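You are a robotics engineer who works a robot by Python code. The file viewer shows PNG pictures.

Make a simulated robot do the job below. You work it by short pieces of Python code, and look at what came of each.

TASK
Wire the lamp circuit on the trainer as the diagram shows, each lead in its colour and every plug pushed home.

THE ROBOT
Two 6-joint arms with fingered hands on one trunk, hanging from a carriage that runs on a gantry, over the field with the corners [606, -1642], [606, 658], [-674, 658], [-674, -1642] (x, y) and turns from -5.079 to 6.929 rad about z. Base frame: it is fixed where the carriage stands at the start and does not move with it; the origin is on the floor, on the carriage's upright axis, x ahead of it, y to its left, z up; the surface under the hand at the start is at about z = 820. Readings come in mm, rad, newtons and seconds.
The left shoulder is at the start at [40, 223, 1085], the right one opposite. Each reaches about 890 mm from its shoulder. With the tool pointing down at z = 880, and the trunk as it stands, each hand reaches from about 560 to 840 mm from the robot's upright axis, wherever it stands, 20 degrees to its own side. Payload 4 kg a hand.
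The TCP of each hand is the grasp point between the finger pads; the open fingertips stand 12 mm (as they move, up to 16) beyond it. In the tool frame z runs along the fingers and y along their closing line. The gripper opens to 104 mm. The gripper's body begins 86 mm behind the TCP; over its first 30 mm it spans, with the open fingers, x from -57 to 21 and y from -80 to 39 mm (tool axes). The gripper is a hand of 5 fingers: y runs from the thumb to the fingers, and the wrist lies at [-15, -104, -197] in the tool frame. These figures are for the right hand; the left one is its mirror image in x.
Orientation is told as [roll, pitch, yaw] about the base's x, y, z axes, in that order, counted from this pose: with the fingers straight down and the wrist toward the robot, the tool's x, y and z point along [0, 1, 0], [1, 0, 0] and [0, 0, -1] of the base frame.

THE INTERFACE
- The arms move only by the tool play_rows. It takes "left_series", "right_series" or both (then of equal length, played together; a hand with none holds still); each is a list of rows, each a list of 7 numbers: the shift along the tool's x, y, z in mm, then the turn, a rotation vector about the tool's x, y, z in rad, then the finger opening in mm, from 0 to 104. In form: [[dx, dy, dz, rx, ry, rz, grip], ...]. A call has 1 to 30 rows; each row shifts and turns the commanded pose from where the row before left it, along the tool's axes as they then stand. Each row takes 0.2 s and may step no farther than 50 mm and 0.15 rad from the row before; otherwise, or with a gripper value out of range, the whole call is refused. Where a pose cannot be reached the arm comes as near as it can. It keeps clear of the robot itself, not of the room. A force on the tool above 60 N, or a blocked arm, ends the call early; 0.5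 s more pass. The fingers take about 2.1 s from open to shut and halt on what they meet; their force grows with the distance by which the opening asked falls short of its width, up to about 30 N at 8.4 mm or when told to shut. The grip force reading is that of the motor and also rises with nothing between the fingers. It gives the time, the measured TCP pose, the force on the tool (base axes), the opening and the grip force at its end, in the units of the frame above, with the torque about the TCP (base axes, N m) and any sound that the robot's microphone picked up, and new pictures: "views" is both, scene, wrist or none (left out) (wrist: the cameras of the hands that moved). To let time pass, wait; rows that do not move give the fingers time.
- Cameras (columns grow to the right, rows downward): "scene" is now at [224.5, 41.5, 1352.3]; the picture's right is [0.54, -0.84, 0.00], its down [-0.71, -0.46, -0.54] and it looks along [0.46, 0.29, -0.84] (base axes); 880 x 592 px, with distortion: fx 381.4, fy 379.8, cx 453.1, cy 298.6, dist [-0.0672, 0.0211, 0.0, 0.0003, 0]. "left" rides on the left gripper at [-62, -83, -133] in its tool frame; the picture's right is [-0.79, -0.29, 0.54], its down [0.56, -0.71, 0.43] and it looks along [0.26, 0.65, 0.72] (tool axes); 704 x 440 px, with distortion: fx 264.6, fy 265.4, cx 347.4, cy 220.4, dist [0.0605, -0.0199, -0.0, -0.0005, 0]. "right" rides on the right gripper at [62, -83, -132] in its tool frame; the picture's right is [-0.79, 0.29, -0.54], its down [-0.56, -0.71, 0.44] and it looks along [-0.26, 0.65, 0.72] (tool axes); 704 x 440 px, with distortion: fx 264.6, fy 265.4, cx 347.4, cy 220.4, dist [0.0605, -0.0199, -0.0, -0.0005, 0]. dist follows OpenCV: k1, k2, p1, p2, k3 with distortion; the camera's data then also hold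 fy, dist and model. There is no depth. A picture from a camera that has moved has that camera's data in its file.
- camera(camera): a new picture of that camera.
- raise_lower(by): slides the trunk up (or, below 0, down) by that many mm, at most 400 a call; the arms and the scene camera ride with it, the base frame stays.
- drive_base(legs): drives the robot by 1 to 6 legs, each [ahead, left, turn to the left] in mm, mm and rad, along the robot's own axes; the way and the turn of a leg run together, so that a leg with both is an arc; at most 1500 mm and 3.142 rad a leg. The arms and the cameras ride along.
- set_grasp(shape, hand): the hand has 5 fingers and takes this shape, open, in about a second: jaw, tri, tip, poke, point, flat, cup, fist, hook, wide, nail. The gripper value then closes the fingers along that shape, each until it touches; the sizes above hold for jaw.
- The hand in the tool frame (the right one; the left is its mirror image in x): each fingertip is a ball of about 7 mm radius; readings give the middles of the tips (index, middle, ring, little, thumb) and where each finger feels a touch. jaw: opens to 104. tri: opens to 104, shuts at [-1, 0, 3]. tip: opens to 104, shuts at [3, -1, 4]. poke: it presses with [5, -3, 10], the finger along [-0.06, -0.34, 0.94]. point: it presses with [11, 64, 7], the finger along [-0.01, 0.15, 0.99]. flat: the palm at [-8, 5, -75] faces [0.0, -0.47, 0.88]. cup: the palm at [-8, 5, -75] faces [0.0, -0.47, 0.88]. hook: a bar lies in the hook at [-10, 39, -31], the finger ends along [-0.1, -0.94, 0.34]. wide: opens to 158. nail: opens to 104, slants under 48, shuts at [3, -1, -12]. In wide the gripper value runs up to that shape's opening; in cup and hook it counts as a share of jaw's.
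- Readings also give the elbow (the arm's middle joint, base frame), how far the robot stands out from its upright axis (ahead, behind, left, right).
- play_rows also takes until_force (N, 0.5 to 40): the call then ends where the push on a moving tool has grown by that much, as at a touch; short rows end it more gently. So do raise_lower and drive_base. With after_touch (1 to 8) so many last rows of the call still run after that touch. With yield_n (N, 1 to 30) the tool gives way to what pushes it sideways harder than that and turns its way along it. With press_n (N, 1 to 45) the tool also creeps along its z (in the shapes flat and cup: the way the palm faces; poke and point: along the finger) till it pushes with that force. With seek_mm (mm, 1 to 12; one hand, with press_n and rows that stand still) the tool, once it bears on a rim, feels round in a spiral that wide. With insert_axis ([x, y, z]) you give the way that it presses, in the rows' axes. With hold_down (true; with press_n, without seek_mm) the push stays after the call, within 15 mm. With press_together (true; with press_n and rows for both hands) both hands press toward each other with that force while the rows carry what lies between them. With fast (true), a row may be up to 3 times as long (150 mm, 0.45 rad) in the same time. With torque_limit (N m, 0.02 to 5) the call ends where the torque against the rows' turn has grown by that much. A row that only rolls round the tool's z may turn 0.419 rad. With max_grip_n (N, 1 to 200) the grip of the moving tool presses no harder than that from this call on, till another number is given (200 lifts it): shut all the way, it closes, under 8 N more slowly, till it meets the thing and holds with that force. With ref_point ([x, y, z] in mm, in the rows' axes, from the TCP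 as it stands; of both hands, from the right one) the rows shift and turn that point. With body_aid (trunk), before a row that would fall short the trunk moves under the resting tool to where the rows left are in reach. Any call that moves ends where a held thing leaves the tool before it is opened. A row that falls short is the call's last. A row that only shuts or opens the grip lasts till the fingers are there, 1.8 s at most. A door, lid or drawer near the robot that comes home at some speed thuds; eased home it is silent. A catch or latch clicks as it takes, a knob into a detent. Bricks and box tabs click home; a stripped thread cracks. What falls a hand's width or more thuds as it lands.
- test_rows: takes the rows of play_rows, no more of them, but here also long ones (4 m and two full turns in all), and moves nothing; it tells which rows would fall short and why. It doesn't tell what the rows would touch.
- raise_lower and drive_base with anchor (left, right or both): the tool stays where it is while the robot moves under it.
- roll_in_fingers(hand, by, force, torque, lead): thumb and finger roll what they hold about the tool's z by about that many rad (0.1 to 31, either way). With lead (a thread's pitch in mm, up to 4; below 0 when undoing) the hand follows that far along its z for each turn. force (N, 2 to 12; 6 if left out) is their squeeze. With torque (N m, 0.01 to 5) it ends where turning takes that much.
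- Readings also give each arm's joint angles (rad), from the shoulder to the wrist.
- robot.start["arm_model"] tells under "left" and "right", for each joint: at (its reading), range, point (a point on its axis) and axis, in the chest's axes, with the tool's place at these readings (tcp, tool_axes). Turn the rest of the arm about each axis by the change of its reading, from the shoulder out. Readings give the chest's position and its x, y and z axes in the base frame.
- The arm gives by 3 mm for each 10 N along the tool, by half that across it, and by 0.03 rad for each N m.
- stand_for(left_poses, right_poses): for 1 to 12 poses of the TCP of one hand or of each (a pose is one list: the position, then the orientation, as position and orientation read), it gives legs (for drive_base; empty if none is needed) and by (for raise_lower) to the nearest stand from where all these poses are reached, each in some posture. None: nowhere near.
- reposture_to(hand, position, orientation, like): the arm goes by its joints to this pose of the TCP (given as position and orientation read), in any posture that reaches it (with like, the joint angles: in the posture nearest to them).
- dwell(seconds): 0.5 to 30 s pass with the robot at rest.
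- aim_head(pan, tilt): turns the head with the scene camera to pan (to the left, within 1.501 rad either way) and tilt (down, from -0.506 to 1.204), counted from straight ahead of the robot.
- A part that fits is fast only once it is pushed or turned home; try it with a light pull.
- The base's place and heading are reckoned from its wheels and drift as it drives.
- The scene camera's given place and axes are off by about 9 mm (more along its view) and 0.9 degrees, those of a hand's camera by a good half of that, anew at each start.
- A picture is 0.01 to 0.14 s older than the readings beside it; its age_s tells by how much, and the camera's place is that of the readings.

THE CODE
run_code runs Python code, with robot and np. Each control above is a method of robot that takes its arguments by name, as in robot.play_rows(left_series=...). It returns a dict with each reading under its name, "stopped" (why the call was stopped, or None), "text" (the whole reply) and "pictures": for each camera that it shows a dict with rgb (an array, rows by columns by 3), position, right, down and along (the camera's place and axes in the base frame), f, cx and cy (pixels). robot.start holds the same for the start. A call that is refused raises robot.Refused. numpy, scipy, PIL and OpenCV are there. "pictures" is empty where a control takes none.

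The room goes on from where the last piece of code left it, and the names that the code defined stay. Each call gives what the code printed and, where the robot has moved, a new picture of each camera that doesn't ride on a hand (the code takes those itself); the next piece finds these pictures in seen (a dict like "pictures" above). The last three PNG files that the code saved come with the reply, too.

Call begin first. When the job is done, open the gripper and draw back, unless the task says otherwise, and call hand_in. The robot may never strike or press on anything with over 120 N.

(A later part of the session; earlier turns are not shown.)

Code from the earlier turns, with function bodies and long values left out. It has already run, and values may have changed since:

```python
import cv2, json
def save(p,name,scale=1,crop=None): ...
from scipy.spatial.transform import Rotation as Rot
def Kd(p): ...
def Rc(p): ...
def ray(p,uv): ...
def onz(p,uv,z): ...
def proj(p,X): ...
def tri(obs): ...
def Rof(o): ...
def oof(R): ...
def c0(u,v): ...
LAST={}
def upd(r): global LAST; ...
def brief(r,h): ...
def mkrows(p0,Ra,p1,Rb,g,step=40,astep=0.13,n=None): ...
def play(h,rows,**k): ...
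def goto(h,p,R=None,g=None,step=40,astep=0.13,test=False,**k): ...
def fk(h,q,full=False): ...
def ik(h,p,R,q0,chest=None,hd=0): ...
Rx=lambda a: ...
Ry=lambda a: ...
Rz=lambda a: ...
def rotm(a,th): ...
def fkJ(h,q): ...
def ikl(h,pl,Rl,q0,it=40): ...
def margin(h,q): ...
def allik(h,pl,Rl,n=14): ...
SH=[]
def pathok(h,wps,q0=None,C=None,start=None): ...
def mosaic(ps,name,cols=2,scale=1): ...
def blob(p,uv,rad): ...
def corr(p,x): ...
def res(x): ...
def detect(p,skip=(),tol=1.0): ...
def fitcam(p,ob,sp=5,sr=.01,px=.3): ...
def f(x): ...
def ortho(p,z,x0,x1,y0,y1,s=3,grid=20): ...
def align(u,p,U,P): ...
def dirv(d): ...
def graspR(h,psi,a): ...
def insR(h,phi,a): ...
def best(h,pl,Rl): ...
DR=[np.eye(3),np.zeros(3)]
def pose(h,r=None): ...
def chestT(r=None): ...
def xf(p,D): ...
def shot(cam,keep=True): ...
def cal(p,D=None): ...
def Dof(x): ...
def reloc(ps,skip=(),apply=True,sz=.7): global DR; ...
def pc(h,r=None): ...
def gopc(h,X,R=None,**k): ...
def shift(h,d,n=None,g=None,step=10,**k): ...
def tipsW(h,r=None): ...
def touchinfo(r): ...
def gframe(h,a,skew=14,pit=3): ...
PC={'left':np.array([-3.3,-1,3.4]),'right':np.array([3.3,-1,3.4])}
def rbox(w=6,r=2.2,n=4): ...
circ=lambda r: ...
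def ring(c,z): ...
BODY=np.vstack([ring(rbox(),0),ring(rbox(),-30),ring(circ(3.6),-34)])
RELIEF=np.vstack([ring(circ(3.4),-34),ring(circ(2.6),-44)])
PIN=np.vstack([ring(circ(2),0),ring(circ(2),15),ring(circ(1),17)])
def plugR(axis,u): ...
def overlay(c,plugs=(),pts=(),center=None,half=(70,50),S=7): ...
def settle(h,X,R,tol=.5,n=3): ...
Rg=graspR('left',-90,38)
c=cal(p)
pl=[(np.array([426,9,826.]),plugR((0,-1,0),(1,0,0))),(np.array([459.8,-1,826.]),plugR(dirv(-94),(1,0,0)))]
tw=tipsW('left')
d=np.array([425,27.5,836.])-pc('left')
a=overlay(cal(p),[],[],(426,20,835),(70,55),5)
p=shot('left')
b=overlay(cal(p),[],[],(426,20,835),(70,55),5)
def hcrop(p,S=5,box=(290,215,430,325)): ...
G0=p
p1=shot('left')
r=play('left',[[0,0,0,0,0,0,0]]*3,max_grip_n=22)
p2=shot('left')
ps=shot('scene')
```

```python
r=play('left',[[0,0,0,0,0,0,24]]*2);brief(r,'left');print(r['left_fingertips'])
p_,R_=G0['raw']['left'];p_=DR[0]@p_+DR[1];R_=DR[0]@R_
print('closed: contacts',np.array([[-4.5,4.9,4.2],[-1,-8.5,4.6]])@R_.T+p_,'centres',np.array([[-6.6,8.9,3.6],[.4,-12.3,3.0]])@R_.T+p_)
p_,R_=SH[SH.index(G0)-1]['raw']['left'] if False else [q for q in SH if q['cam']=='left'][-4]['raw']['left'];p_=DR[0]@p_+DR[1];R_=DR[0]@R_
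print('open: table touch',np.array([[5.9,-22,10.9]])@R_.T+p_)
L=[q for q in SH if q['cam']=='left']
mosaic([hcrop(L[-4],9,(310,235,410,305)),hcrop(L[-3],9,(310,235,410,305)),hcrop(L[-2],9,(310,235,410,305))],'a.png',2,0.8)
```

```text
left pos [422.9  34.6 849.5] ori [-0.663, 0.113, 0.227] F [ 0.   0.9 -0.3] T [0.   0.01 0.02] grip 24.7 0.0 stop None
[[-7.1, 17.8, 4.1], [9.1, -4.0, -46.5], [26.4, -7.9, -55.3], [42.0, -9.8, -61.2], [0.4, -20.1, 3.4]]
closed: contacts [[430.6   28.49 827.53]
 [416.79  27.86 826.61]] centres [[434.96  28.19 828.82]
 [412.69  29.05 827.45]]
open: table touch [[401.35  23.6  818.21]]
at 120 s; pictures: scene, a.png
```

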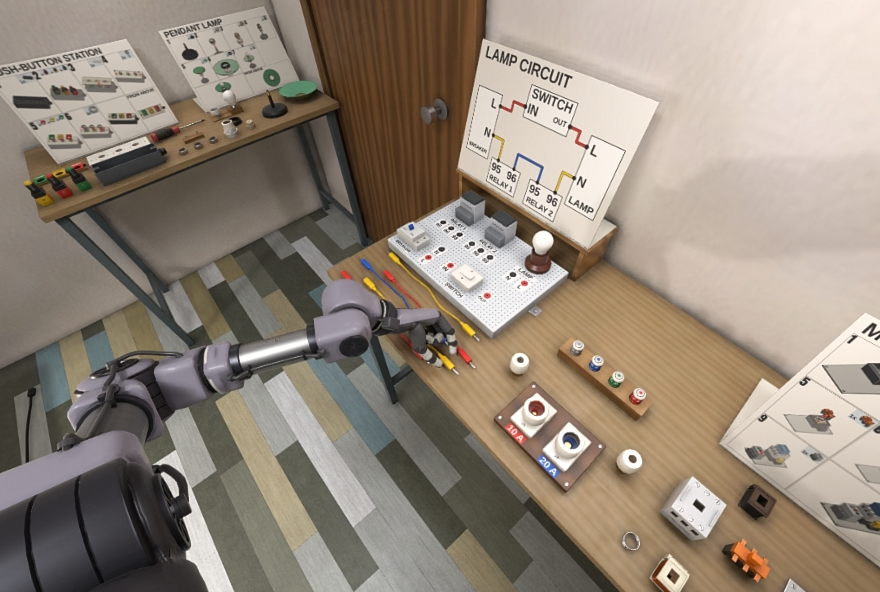

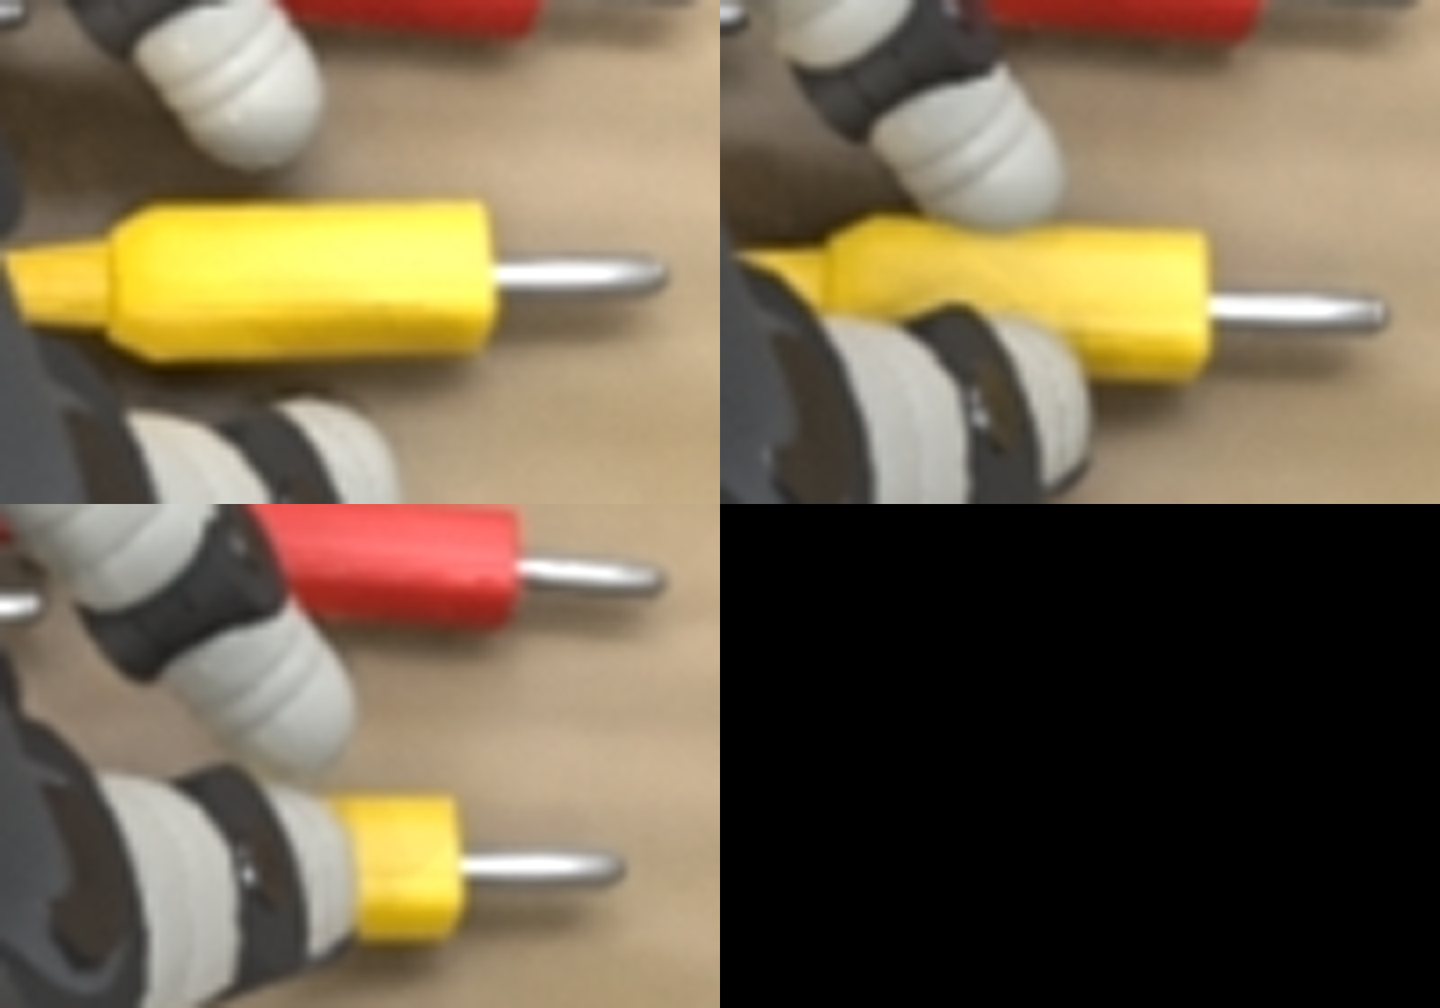

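```python
def gframe(h,a,skew=18,pit=0.5):
    m=1 if h=='right' else -1;k=np.radians(skew);a=np.radians(a);t=np.radians(pit)
    u=np.array([m*np.sin(k)*np.cos(t),np.cos(k)*np.cos(t),np.sin(t)]);e=np.array([m*np.cos(k),-np.sin(k),0])
    z=np.array([0,0,1.])-u*u[2];z/=np.linalg.norm(z)
    return u,np.cos(a)*e+np.sin(a)*z
def toolv(h,v): return (pose(h)[1].T@np.array(v,float)).tolist()
def tW(h,r=None):
    r=r or LAST;p,R=pose(h,r);t=r.get(h+'_touch')
    return None if not t else [(i,np.round(R@np.array(x)+p,1).tolist()) for i,x in enumerate(t) if x is not None]
def st(h,tag=''):
    r=LAST;print(tag,'pc',pc(h),'F',np.array(r.get(h+'_mean force',r[h+'_contact_force'])),'g',r[h+'_grip_width'],r[h+'_finger_force'],'tips',tipsW(h)[[0,4]].round(1).tolist(),'touch',tW(h),r['stopped'] or '',{k:v for k,v in r.items() if 'sound' in k or 'seek' in k or 'press' in k} or '')
Rg=graspR('left',-90,36)
gopc('left',(424.5,28,842),Rg,g=19);st('left')
r=shift('left',np.array([424.5,28,834])-pc('left'));st('left')
r=shift('left',(0,0,-12),step=1,until_force=2.5);st('left')
r=play('left',[[0,0,0,0,0,0,19]]*8,press_n=5,insert_axis=toolv('left',(0,0,-1)));st('left','pressed')
a=shot('left')
r=play('left',[[0,0,0,0,0,0,0]]*5,press_n=5,insert_axis=toolv('left',(0,0,-1)),max_grip_n=5);st('left','closed');print(r['left_fingertips'])
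b=shot('left')
r=shift('left',(0,1,8),step=2);st('left','lifted');print(r['left_fingertips'])
c=shot('left')
mosaic([hcrop(q,7,(310,235,410,305)) for q in (a,b,c)],'a.png',2)
```

```text
pc [423.93  27.09 842.02] F [-0.2  0.2  0.5] g 20.3 0.0 tips [[437.7, 27.9, 842.3], [410.9, 27.1, 843.4]] touch None  
 pc [425.63  28.29 834.22] F [ 0.   0.9 -0.6] g 20.1 0.0 tips [[443.7, 29.3, 832.1], [407.7, 26.6, 835.2]] touch None  
 pc [426.03  29.19 827.72] F [0.1 0.2 1. ] g 18.6 0.0 tips [[441.8, 30.2, 826.4], [408.1, 27.5, 828.7]] touch [(0, [442.9, 28.8, 817.8])] stopped in row 9 (left hand): the force on the tool changed by as much as was asked; the commanded pose now lies on the row's line, as far along as the tool got 
pressed pc [426.52  29.19 827.43] F [-0.61 -0.12  4.44] g 19.2 0.0 tips [[442.3, 30.1, 826.2], [408.5, 27.5, 828.3]] touch [(0, [442.7, 27.9, 816.9])]  
closed pc [427.52  29.69 829.3 ] F [ 0.38 -0.14  4.69] g 5.1 5.1 tips [[437.0, 29.2, 828.0], [415.1, 30.2, 829.7]] touch [(0, [434.6, 29.8, 827.0]), (4, [421.2, 29.8, 828.2])]  
[[-5.9, 8.1, 4.8], [11.0, -3.5, -56.7], [26.9, -5.1, -63.9], [42.7, -9.8, -68.3], [0.7, -12.8, 2.7]]
lifted pc [426.52  28.89 834.1 ] F [-0.2  0.3 -0.4] g 6.4 3.3 tips [[436.8, 28.0, 832.1], [413.5, 27.9, 834.8]] touch [(0, [432.0, 29.4, 832.3]), (4, [419.4, 29.0, 833.4])]  
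[[-6.1, 8.9, 5.6], [10.0, -3.1, -53.5], [27.0, -6.1, -61.5], [42.2, -9.6, -67.3], [-0.4, -13.8, 3.3]]
at 129 s; pictures: scene, a.png
```

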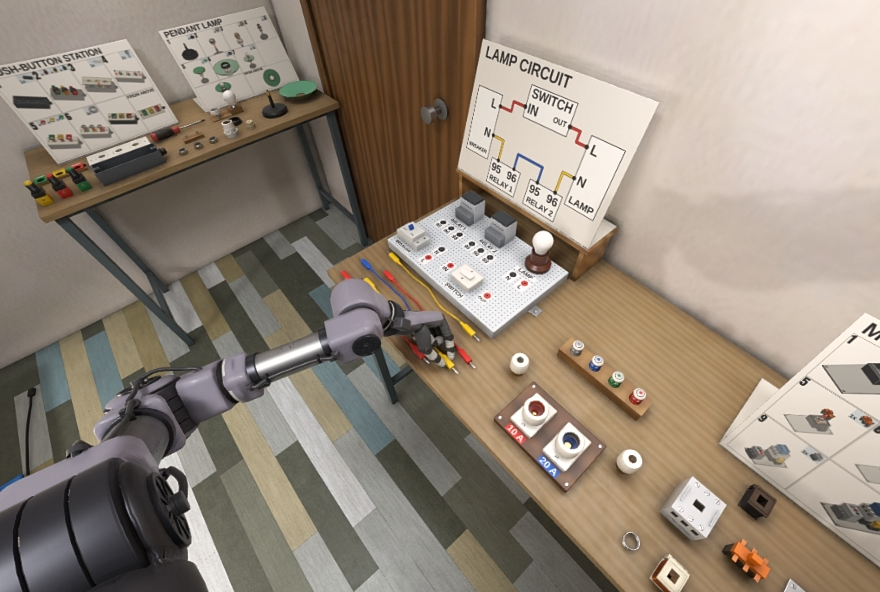

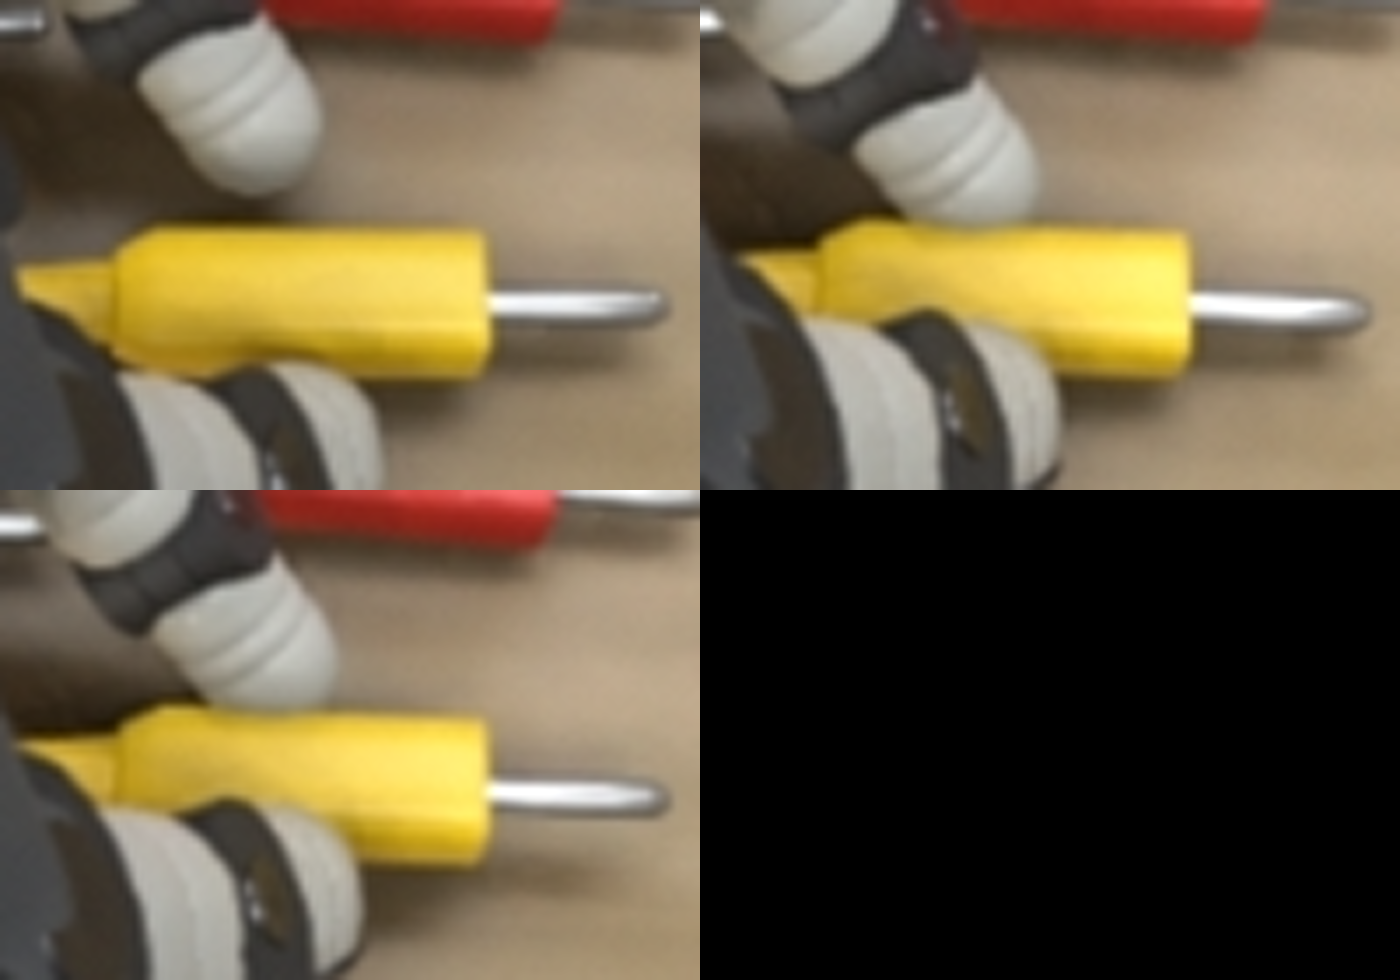

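```python
r=shift('left',(0,0,-6),step=1,until_force=2);st('left')
r=play('left',[[0,0,0,0,0,0,22]]*3)
r=shift('left',(0,0,50));
gopc('left',(412,-70,900),graspR('left',-90,0),g=22)
r=upd(robot.set_grasp(shape='nail',hand='left'))
for g in [40,30,22,12,6,22]:
    r=play('left',[[0,0,0,0,0,0,g]]*3);print(g,r['left_grip_width'],r['left_fingertips'])
PC['left']=np.array([-3.8,-1.3,-12.4])
for a in [0,15,25]:
    gopc('left',(412,-70,855),graspR('left',-90,a))
    r=shift('left',(0,0,-40),step=1.5,until_force=2.5);st('left',a);print(r.get('left_touch'))
    if a==0: n0=shot('left');n1=shot('scene')
    shift('left',(0,0,22))
save(hcrop(n0,5,(250,180,430,340)),'a.png');uv=proj(cal(n1),(412,-70,830))[0].astype(int);save(n1,'b.png',8,(uv[0]-60,uv[1]-60,uv[0]+40,uv[1]+30))
```

```text
pc [426.8   30.29 827.79] F [-0.3  0.3  1.5] g 6.5 3.0 tips [[437.1, 29.3, 825.8], [413.7, 29.4, 828.5]] touch [(0, [432.2, 30.1, 825.5]), (4, [420.4, 31.2, 828.0])] stopped in row 6 (left hand): the force on the tool changed by as much as was asked; the commanded pose now lies on the row's line, as far along as the tool got 
40 40.2 [[-8.0, 26.9, -12.1], [9.8, -3.9, -48.4], [26.5, -7.7, -54.5], [41.6, -9.9, -61.1], [-0.4, -27.3, -13.6]]
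30 29.7 [[-7.5, 21.4, -11.6], [9.8, -3.9, -48.4], [26.5, -7.7, -54.5], [42.4, -9.6, -61.6], [-1.0, -22.9, -13.0]]
22 22.2 [[-6.5, 17.3, -12.3], [9.8, -3.9, -48.4], [26.5, -7.7, -54.5], [42.4, -9.6, -61.6], [-1.4, -19.6, -13.3]]
12 11.9 [[-6.2, 12.2, -11.7], [9.8, -3.9, -48.4], [26.5, -7.7, -54.5], [42.4, -9.6, -61.6], [0.0, -13.9, -13.0]]
6 5.8 [[-7.2, 8.8, -12.9], [9.8, -3.9, -48.4], [26.5, -7.7, -54.5], [42.4, -9.6, -61.6], [-0.9, -10.8, -13.0]]
22 19.6 [[-6.7, 17.5, -11.6], [9.8, -3.9, -48.4], [26.5, -7.7, -54.5], [42.4, -9.6, -61.6], [-0.3, -19.3, -12.6]]
0 pc [414.76 -68.45 847.69] F [ 0.1  0.4 -0.3] g 19.6 0.1 tips [[433.5, -65.3, 847.0], [396.6, -70.8, 847.8]] touch None  
None
15 pc [411.9  -67.65 827.04] F [-0.3 -0.7  1.3] g 21.9 0.1 tips [[430.7, -64.9, 825.7], [394.4, -70.9, 827.9]] touch [(0, [426.5, -64.0, 818.2])] stopped in row 22 (left hand): the force on the tool changed by as much as was asked; the commanded pose now lies on the row's line, as far along as the tool got 
[[-2.7, 14.3, -4.6], None, None, None, None]
25 pc [412.94 -68.98 827.06] F [0.1 0.9 0.5] g 21.8 0.0 tips [[431.2, -66.7, 825.2], [395.2, -71.4, 829.0]] touch [(0, [435.3, -65.3, 818.5])] stopped in row 23 (left hand): the force on the tool changed by as much as was asked; the commanded pose now lies on the row's line, as far along as the tool got 
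[[-4.0, 22.1, -6.1], None, None, None, None]
at 167 s; pictures: scene, a.png, b.png
```

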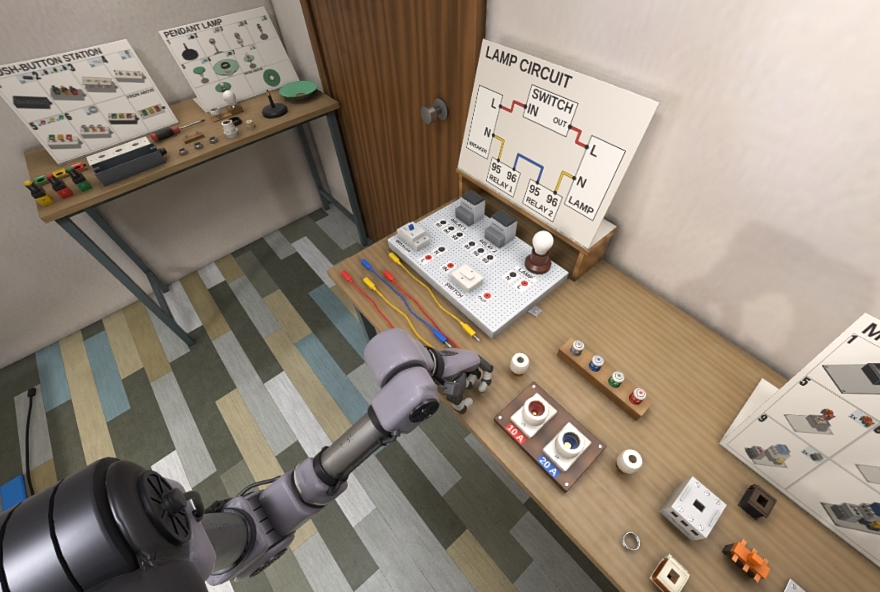

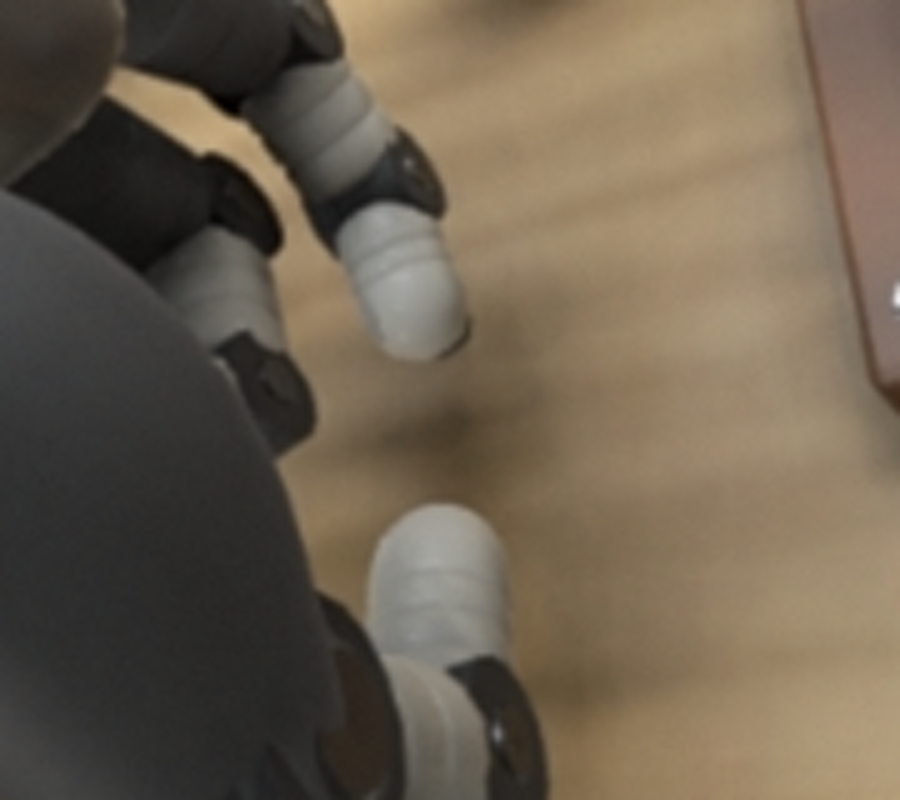

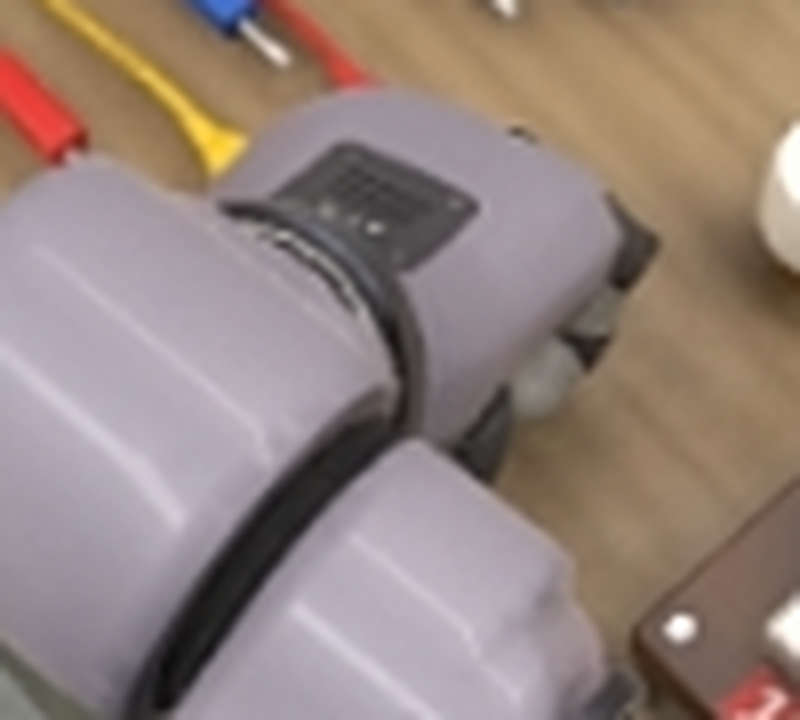

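```python
def gframe(h,a,skew=13,pit=2):
    m=1 if h=='right' else -1;k=np.radians(skew);a=np.radians(a);t=np.radians(pit)
    u=np.array([m*np.sin(k)*np.cos(t),np.cos(k)*np.cos(t),np.sin(t)]);e=np.array([m*np.cos(k),-np.sin(k),0])
    z=np.array([0,0,1.])-u*u[2];z/=np.linalg.norm(z)
    return u,np.cos(a)*e+np.sin(a)*z
for a in [31]:
    gopc('left',(412,-70,855),graspR('left',-90,a))
    r=shift('left',(0,0,-40),step=1.5,until_force=2.5);st('left',a);print(r.get('left_touch'))
    shift('left',(0,0,35))
Rg=graspR('left',-90,25)
gopc('left',(425,28,865),Rg,g=22);st('left')
r=shift('left',np.array([425.5,28,848])-pc('left'));st('left')
p=shot('left');c=cal(p)
pl=[(np.array([425.5,11,824.]),plugR((0,-1,0),(1,0,0))),(np.array([459.8,-1,824.]),plugR(dirv(-94),(1,0,0)))]
tw=tipsW('left')
save(overlay(c,pl,[tw[0],tw[4]],(426,20,835),(90,70),6),'a.png')
```

```text
31 pc [412.8  -72.12 827.1 ] F [0.3 0.4 0.2] g 22.3 0.1 tips [[432.1, -73.1, 826.4], [394.6, -72.1, 827.5]] touch [(4, [399.9, -71.2, 818.7])] stopped in row 22 (left hand): the force on the tool changed by as much as was asked; the commanded pose now lies on the row's line, as far along as the tool got 
[None, None, None, None, [4.1, -12.9, -6.1]]
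 pc [423.36  28.31 865.82] F [ 0.4 -0.3 -0.3] g 22.1 0.0 tips [[442.7, 27.4, 865.2], [405.1, 28.0, 866.4]] touch None  
 pc [426.09  27.84 847.73] F [ 0.1  0.2 -0.1] g 22.1 0.1 tips [[445.4, 26.9, 847.0], [407.8, 27.5, 848.4]] touch None
at 176 s; pictures: scene, a.png
```

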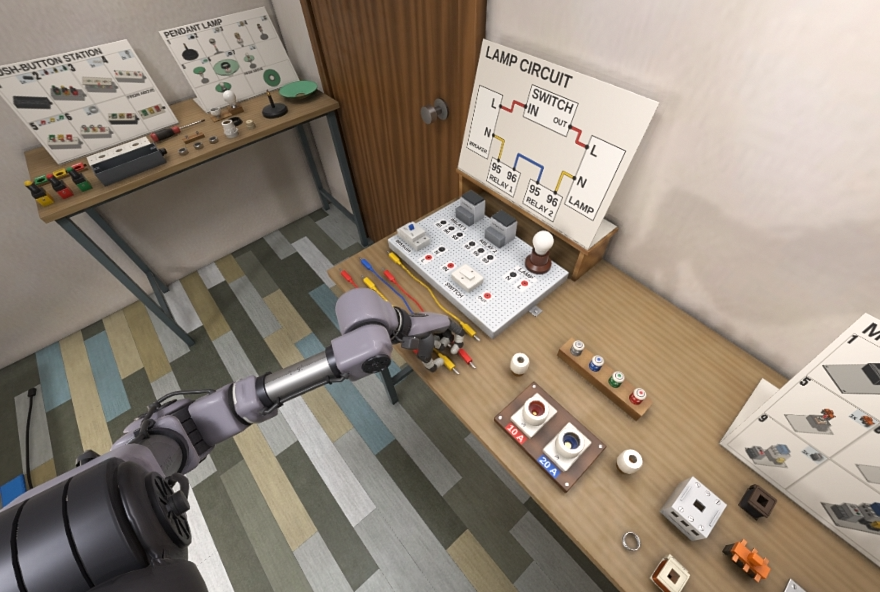

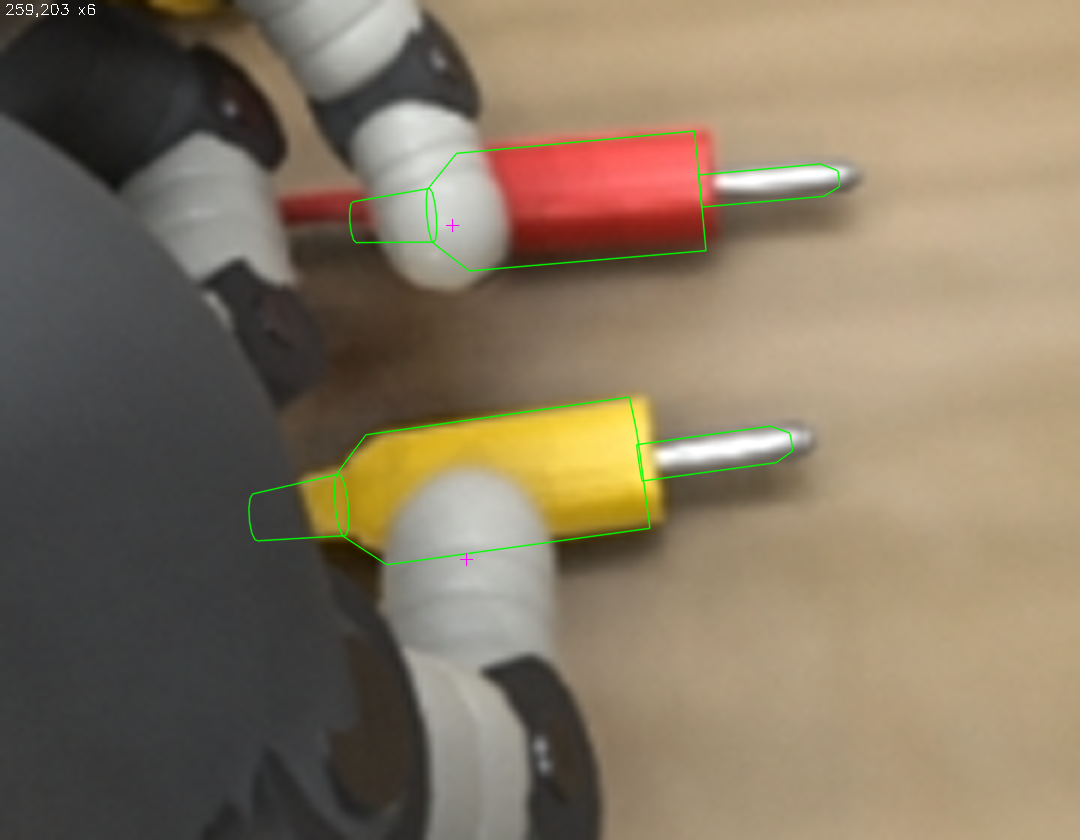

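```python
r=shift('left',np.array([425.5,27,836])-pc('left'),g=19,step=5);st('left')
r=shift('left',(0,0,-12),step=1,until_force=2.5);st('left')
a=shot('left')
r=play('left',[[0,0,0,0,0,0,19]]*5,press_n=3,insert_axis=toolv('left',(0,0,-1)));st('left','pressed')
save(hcrop(a,6,(270,190,430,330)),'a.png')
```

```text
pc [425.54  27.21 834.33] F [-0.6  0.4 -0.2] g 18.2 0.0 tips [[443.1, 28.4, 833.9], [408.9, 27.6, 834.0]] touch None  
 pc [427.14  27.11 833.43] F [-1.1  0.2  0.2] g 17.5 0.2 tips [[444.7, 28.3, 833.0], [410.5, 27.5, 833.1]] touch [(0, [460.3, 27.8, 830.2])] stopped in row 4 (left hand): the force on the tool changed by as much as was asked; the commanded pose now lies on the row's line, as far along as the tool got 
pressed pc [427.48  28.34 832.63] F [0.09 0.64 2.04] g 19.5 0.0 tips [[445.0, 29.5, 832.3], [410.8, 28.7, 832.2]] touch [(0, [461.3, 29.9, 830.5])]
at 179 s; pictures: scene, a.png
```

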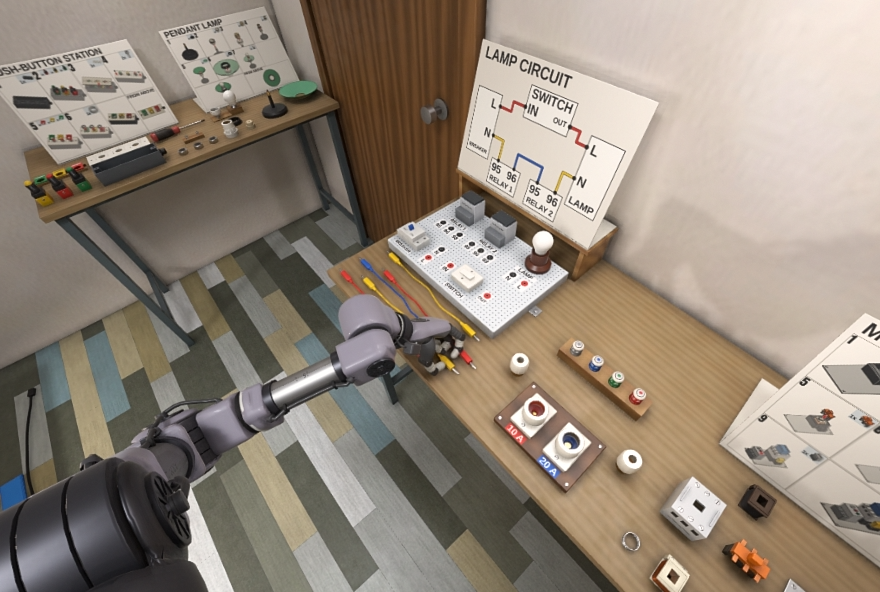

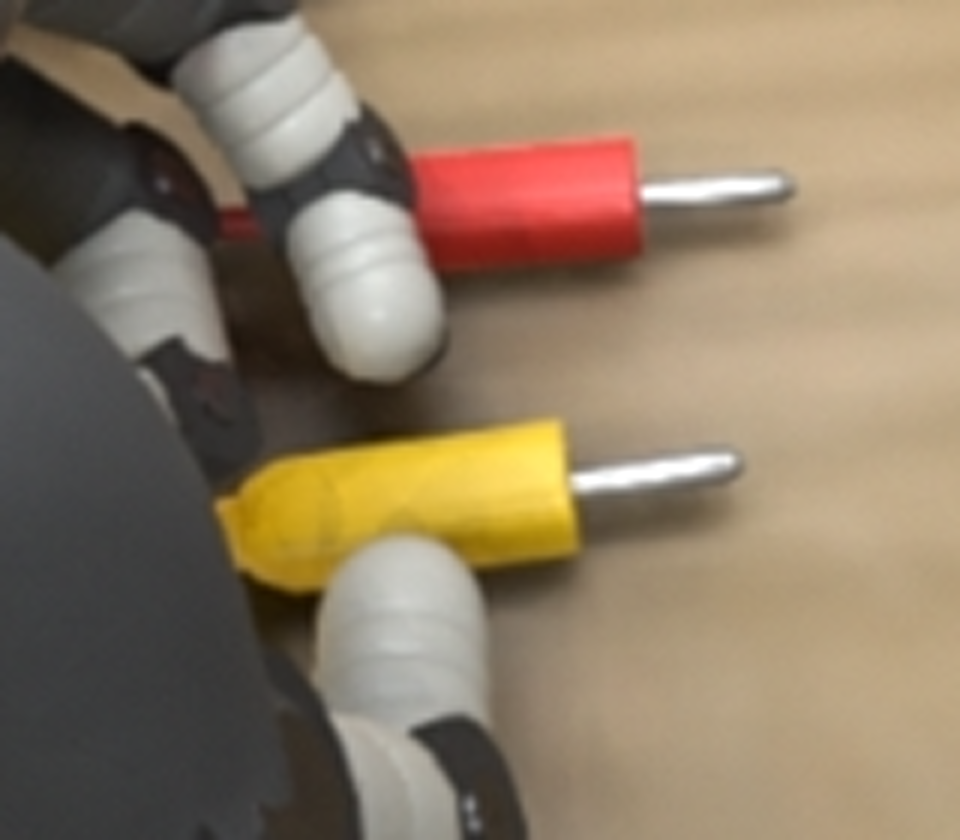

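```python
r=shift('left',(0,0,3));st('left')
r=shift('left',(419-pc('left')[0],0,0),g=22,step=3);st('left')
r=shift('left',(0,0,-12),step=1,until_force=2.5);st('left')
a=shot('left')
save(hcrop(a,6,(270,190,430,330)),'a.png')
```

```text
pc [426.02  27.15 833.13] F [-0.1  0.8  0.8] g 18.6 0.1 tips [[443.6, 28.4, 832.8], [409.4, 27.5, 832.8]] touch None  
 pc [419.81  27.93 833.43] F [1.4 0.6 0.3] g 21.0 0.0 tips [[439.9, 28.7, 833.1], [402.2, 27.8, 833.0]] touch None  
 pc [420.52  26.84 826.93] F [ 0.8 -0.9  0.5] g 22.6 0.0 tips [[440.6, 27.6, 826.6], [402.9, 26.7, 826.5]] touch None stopped in row 9 (left hand): the force on the tool changed by as much as was asked; the commanded pose now lies on the row's line, as far along as the tool got
at 183 s; pictures: scene, a.png
```

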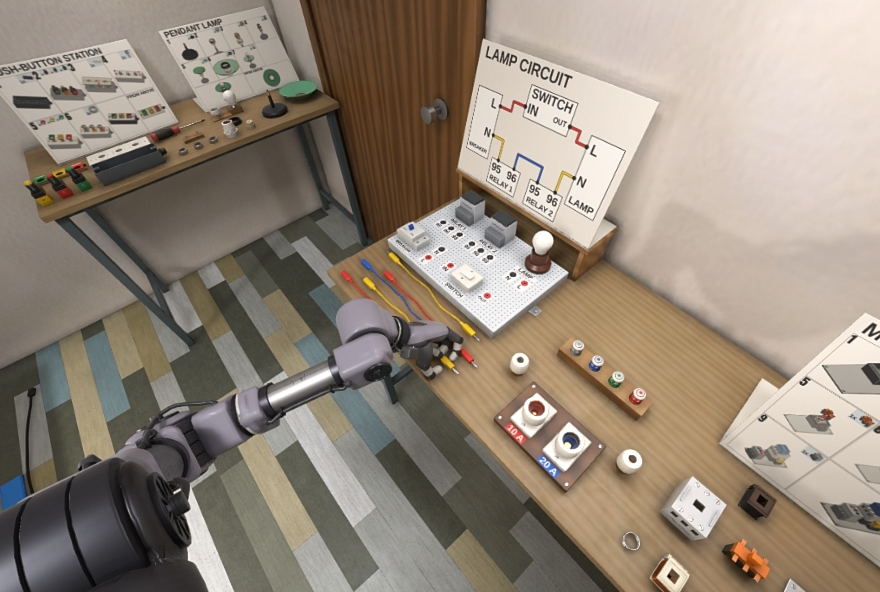

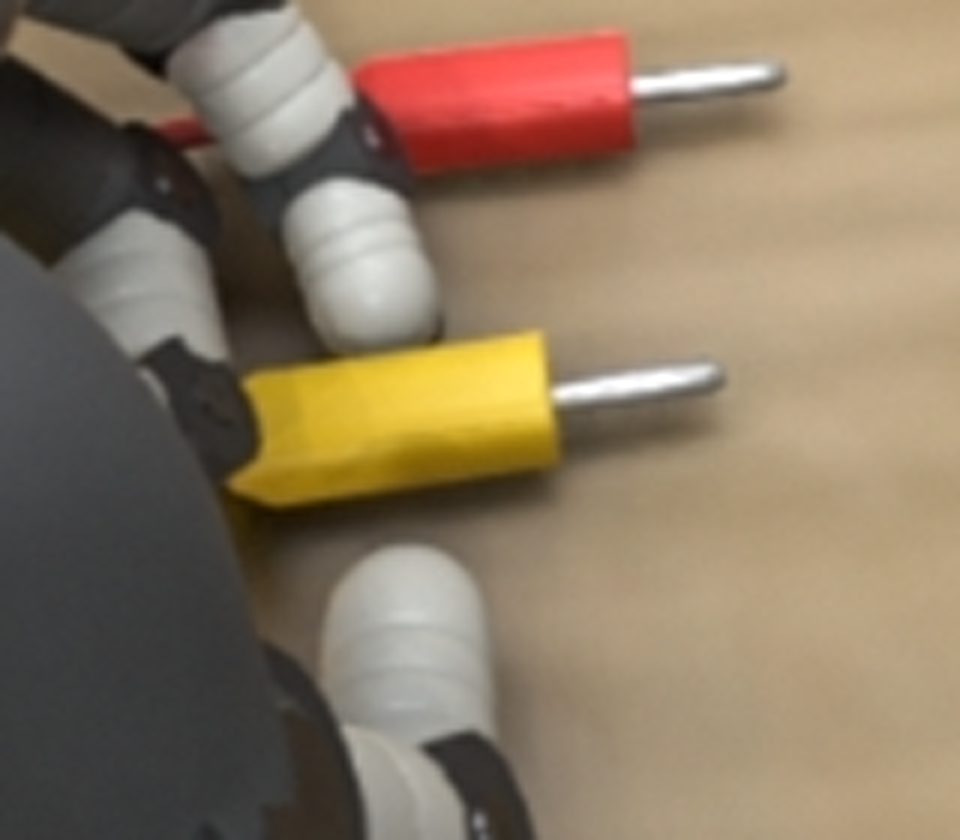

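```python
dn=toolv('left',(0,0,-1))
r=play('left',[[0,0,0,0,0,0,22]]*4,press_n=3,insert_axis=dn);st('left','pressed')
r=play('left',[[0,0,0,0,0,0,0]]*5,press_n=3,insert_axis=dn,max_grip_n=5);st('left','closed');print(r['left_fingertips'])
b=shot('left')
r=shift('left',(0,2,16),step=4);st('left','lifted');print(r['left_fingertips'])
c=shot('left')
mosaic([hcrop(q,5,(280,210,420,320)) for q in (b,c)],'a.png',2)
```

```text
pressed pc [420.62  26.34 825.73] F [-0.82  0.03  2.34] g 23.1 0.1 tips [[439.3, 26.1, 825.8], [402.9, 25.4, 826.4]] touch [(0, [435.3, 26.4, 817.6]), (4, [408.5, 27.7, 817.5])]  
closed pc [420.12  26.04 826.03] F [-0.83 -0.27  3.14] g 7.7 5.1 tips [[429.8, 25.2, 826.0], [407.3, 26.7, 826.8]] touch [(0, [424.9, 26.0, 826.5]), (4, [412.2, 26.1, 822.4])]  
[[-6.7, 8.0, -11.7], [10.3, -4.0, -51.0], [26.1, -6.2, -59.8], [42.2, -9.9, -64.7], [-0.7, -13.7, -13.8]]
lifted pc [419.21  29.83 841.23] F [0.7 0.8 0.2] g 6.8 3.7 tips [[428.9, 29.0, 841.2], [405.3, 30.1, 841.3]] touch [(0, [423.7, 29.8, 840.7]), (4, [411.4, 29.6, 842.2])]  
[[-6.7, 8.0, -11.7], [10.3, -2.5, -53.5], [26.5, -6.7, -61.2], [41.7, -7.8, -67.8], [-0.5, -14.8, -13.0]]
at 187 s; pictures: scene, a.png
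```

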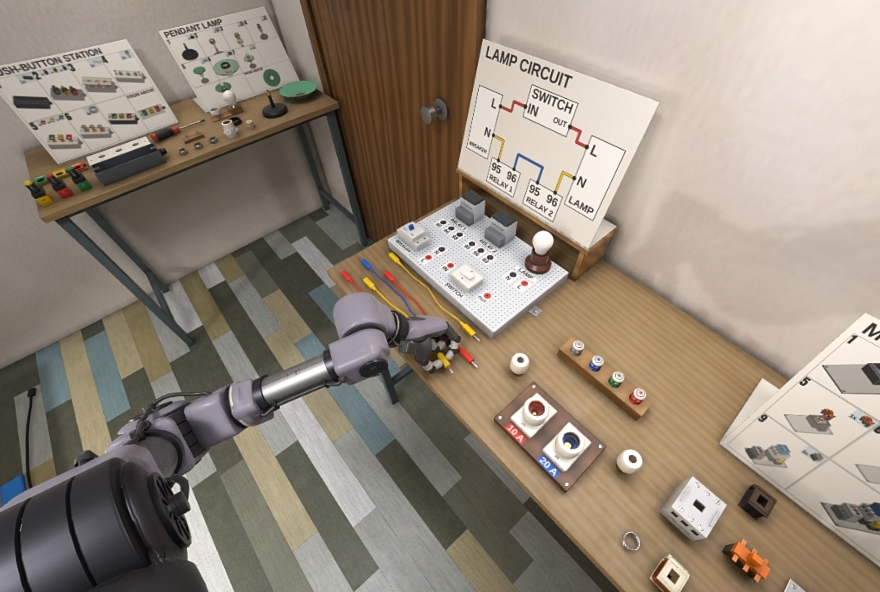

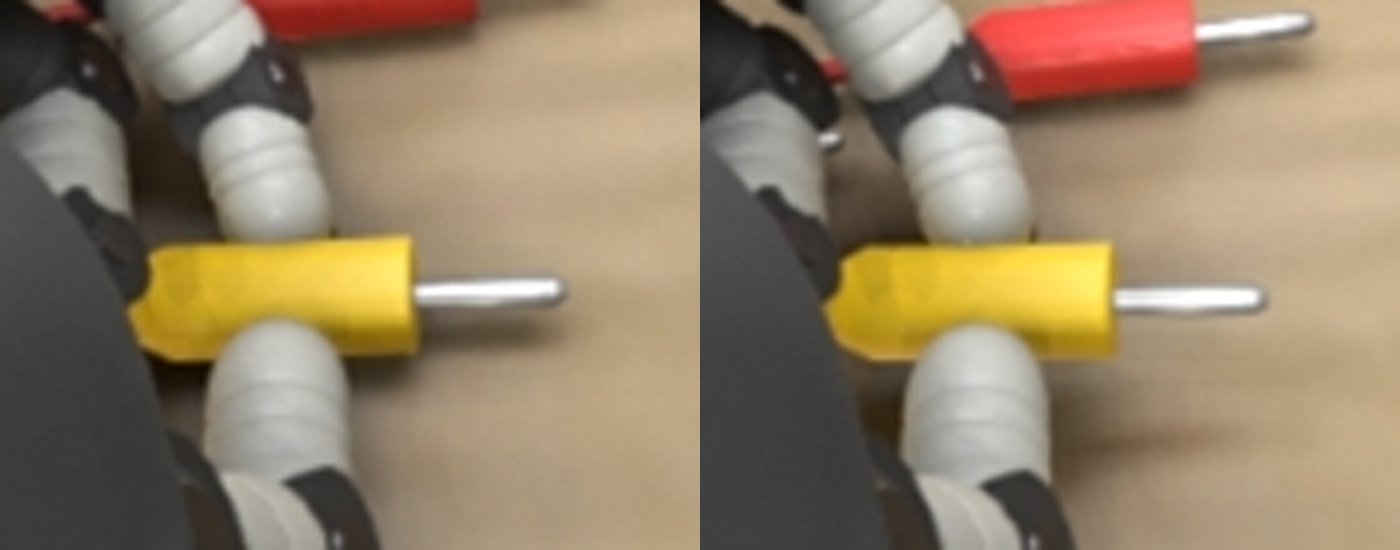

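```python
ims=[]
for f in [9,14,20]:
    r=play('left',[[0,0,0,0,0,0,0]]*4,max_grip_n=f);st('left',f);print(r['left_fingertips'])
    ims.append(hcrop(shot('left'),5,(280,210,420,320)))
    if not tW('left'):break
mosaic(ims,'a.png',2)
```

```text
9 pc [419.21  29.73 840.83] F [ 0.03  0.   -0.27] g 7.0 4.5 tips [[428.9, 28.9, 840.8], [406.4, 30.1, 841.2]] touch [(0, [423.9, 29.9, 841.5]), (4, [411.2, 28.1, 841.0])]  
[[-6.7, 8.0, -11.7], [10.2, -3.0, -55.3], [26.5, -6.7, -61.2], [41.7, -7.8, -67.8], [-0.8, -13.7, -13.3]]
14 pc [419.21  29.73 840.83] F [-0.25 -0.07 -0.16] g 6.2 6.4 tips [[428.9, 28.9, 840.8], [405.3, 30.7, 840.7]] touch [(0, [423.5, 29.3, 840.2]), (4, [411.4, 28.8, 840.9])]  
[[-6.7, 8.0, -11.7], [9.8, -2.8, -58.4], [27.1, -3.6, -65.0], [43.9, -6.8, -69.8], [0.2, -14.6, -13.2]]
20 pc [419.21  29.73 840.83] F [-0.37  0.08 -0.13] g 5.8 9.2 tips [[428.9, 28.9, 840.8], [405.3, 30.7, 840.7]] touch [(0, [422.9, 29.1, 840.1]), (4, [412.1, 27.7, 839.6])]  
[[-6.7, 8.0, -11.7], [10.3, -2.6, -59.5], [27.1, -3.6, -65.0], [43.9, -6.8, -69.8], [0.2, -14.6, -13.2]]
at 190 s; pictures: scene, a.png
```

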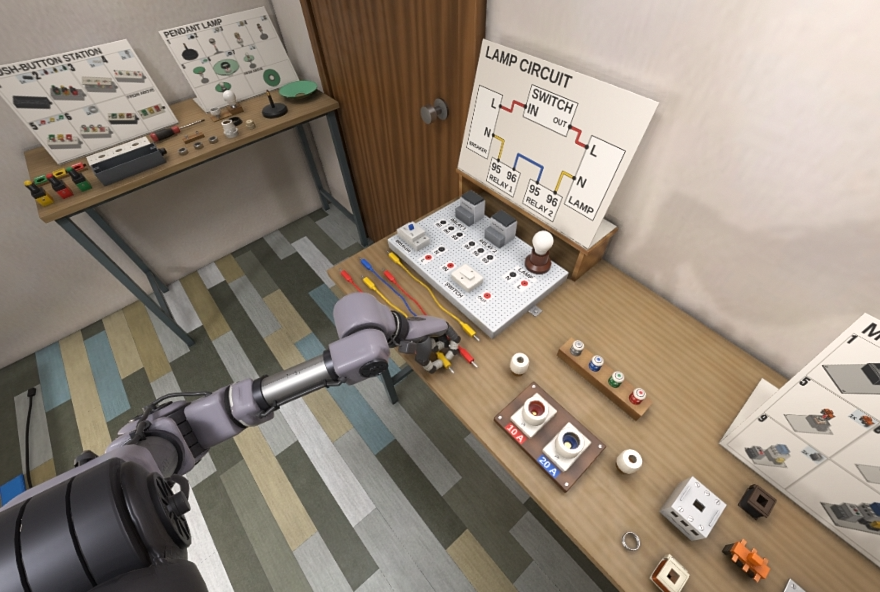

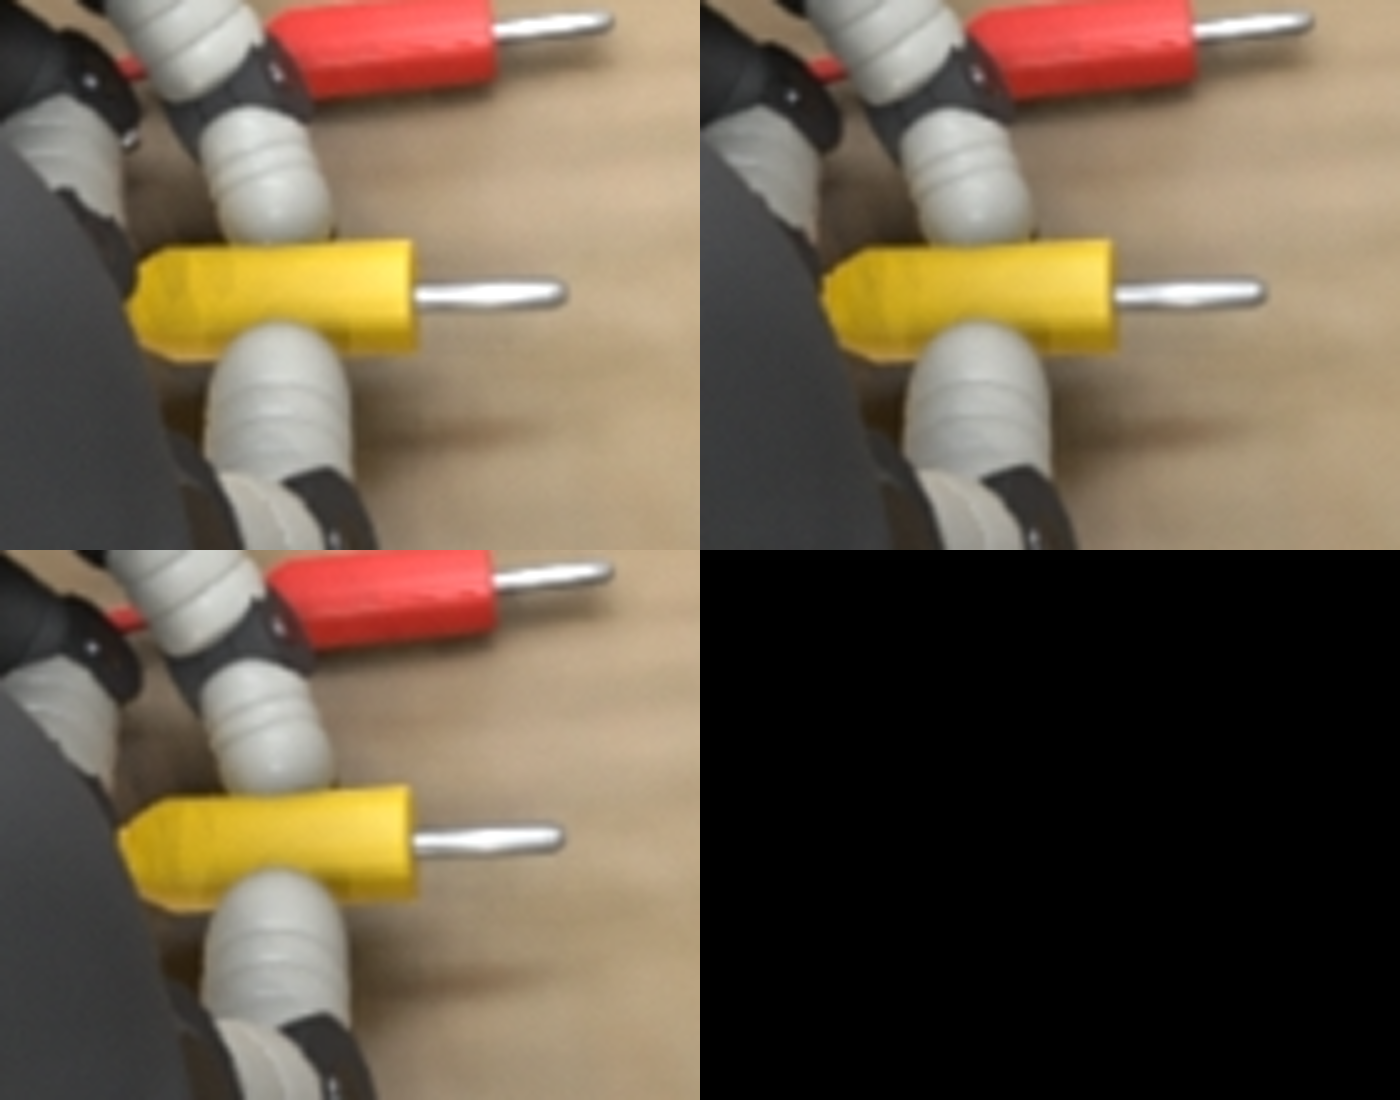

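```python
r=play('left',[[0,0,0,0,0,0,0]]*10);st('left');print(r['left_fingertips'])
a=shot('left')
r=shift('left',(8,55,110),step=12);st('left')
b=shot('left');c=shot('scene')
mosaic([hcrop(q,5,(280,210,420,320)) for q in (a,b)],'a.png',2)
save(c,'b.png',4,(320,220,540,400))
```

```text
pc [419.21  29.73 840.83] F [ 0.14 -0.14 -0.25] g 5.8 8.6 tips [[428.9, 28.9, 840.8], [405.3, 30.7, 840.7]] touch [(0, [423.9, 28.4, 839.8]), (4, [411.4, 28.1, 839.9])]  
[[-6.7, 8.0, -11.7], [10.3, -2.6, -59.5], [27.1, -3.6, -65.0], [43.9, -6.8, -69.8], [0.2, -14.6, -13.2]]
 pc [424.9   64.8  916.02] F [ 0.1 -0.3 -0.4] g 6.0 9.2 tips [[434.6, 64.0, 916.0], [411.0, 65.8, 915.9]] touch [(0, [429.5, 63.8, 915.3]), (4, [417.6, 62.7, 915.2])]
at 194 s; pictures: scene, a.png, b.png
```

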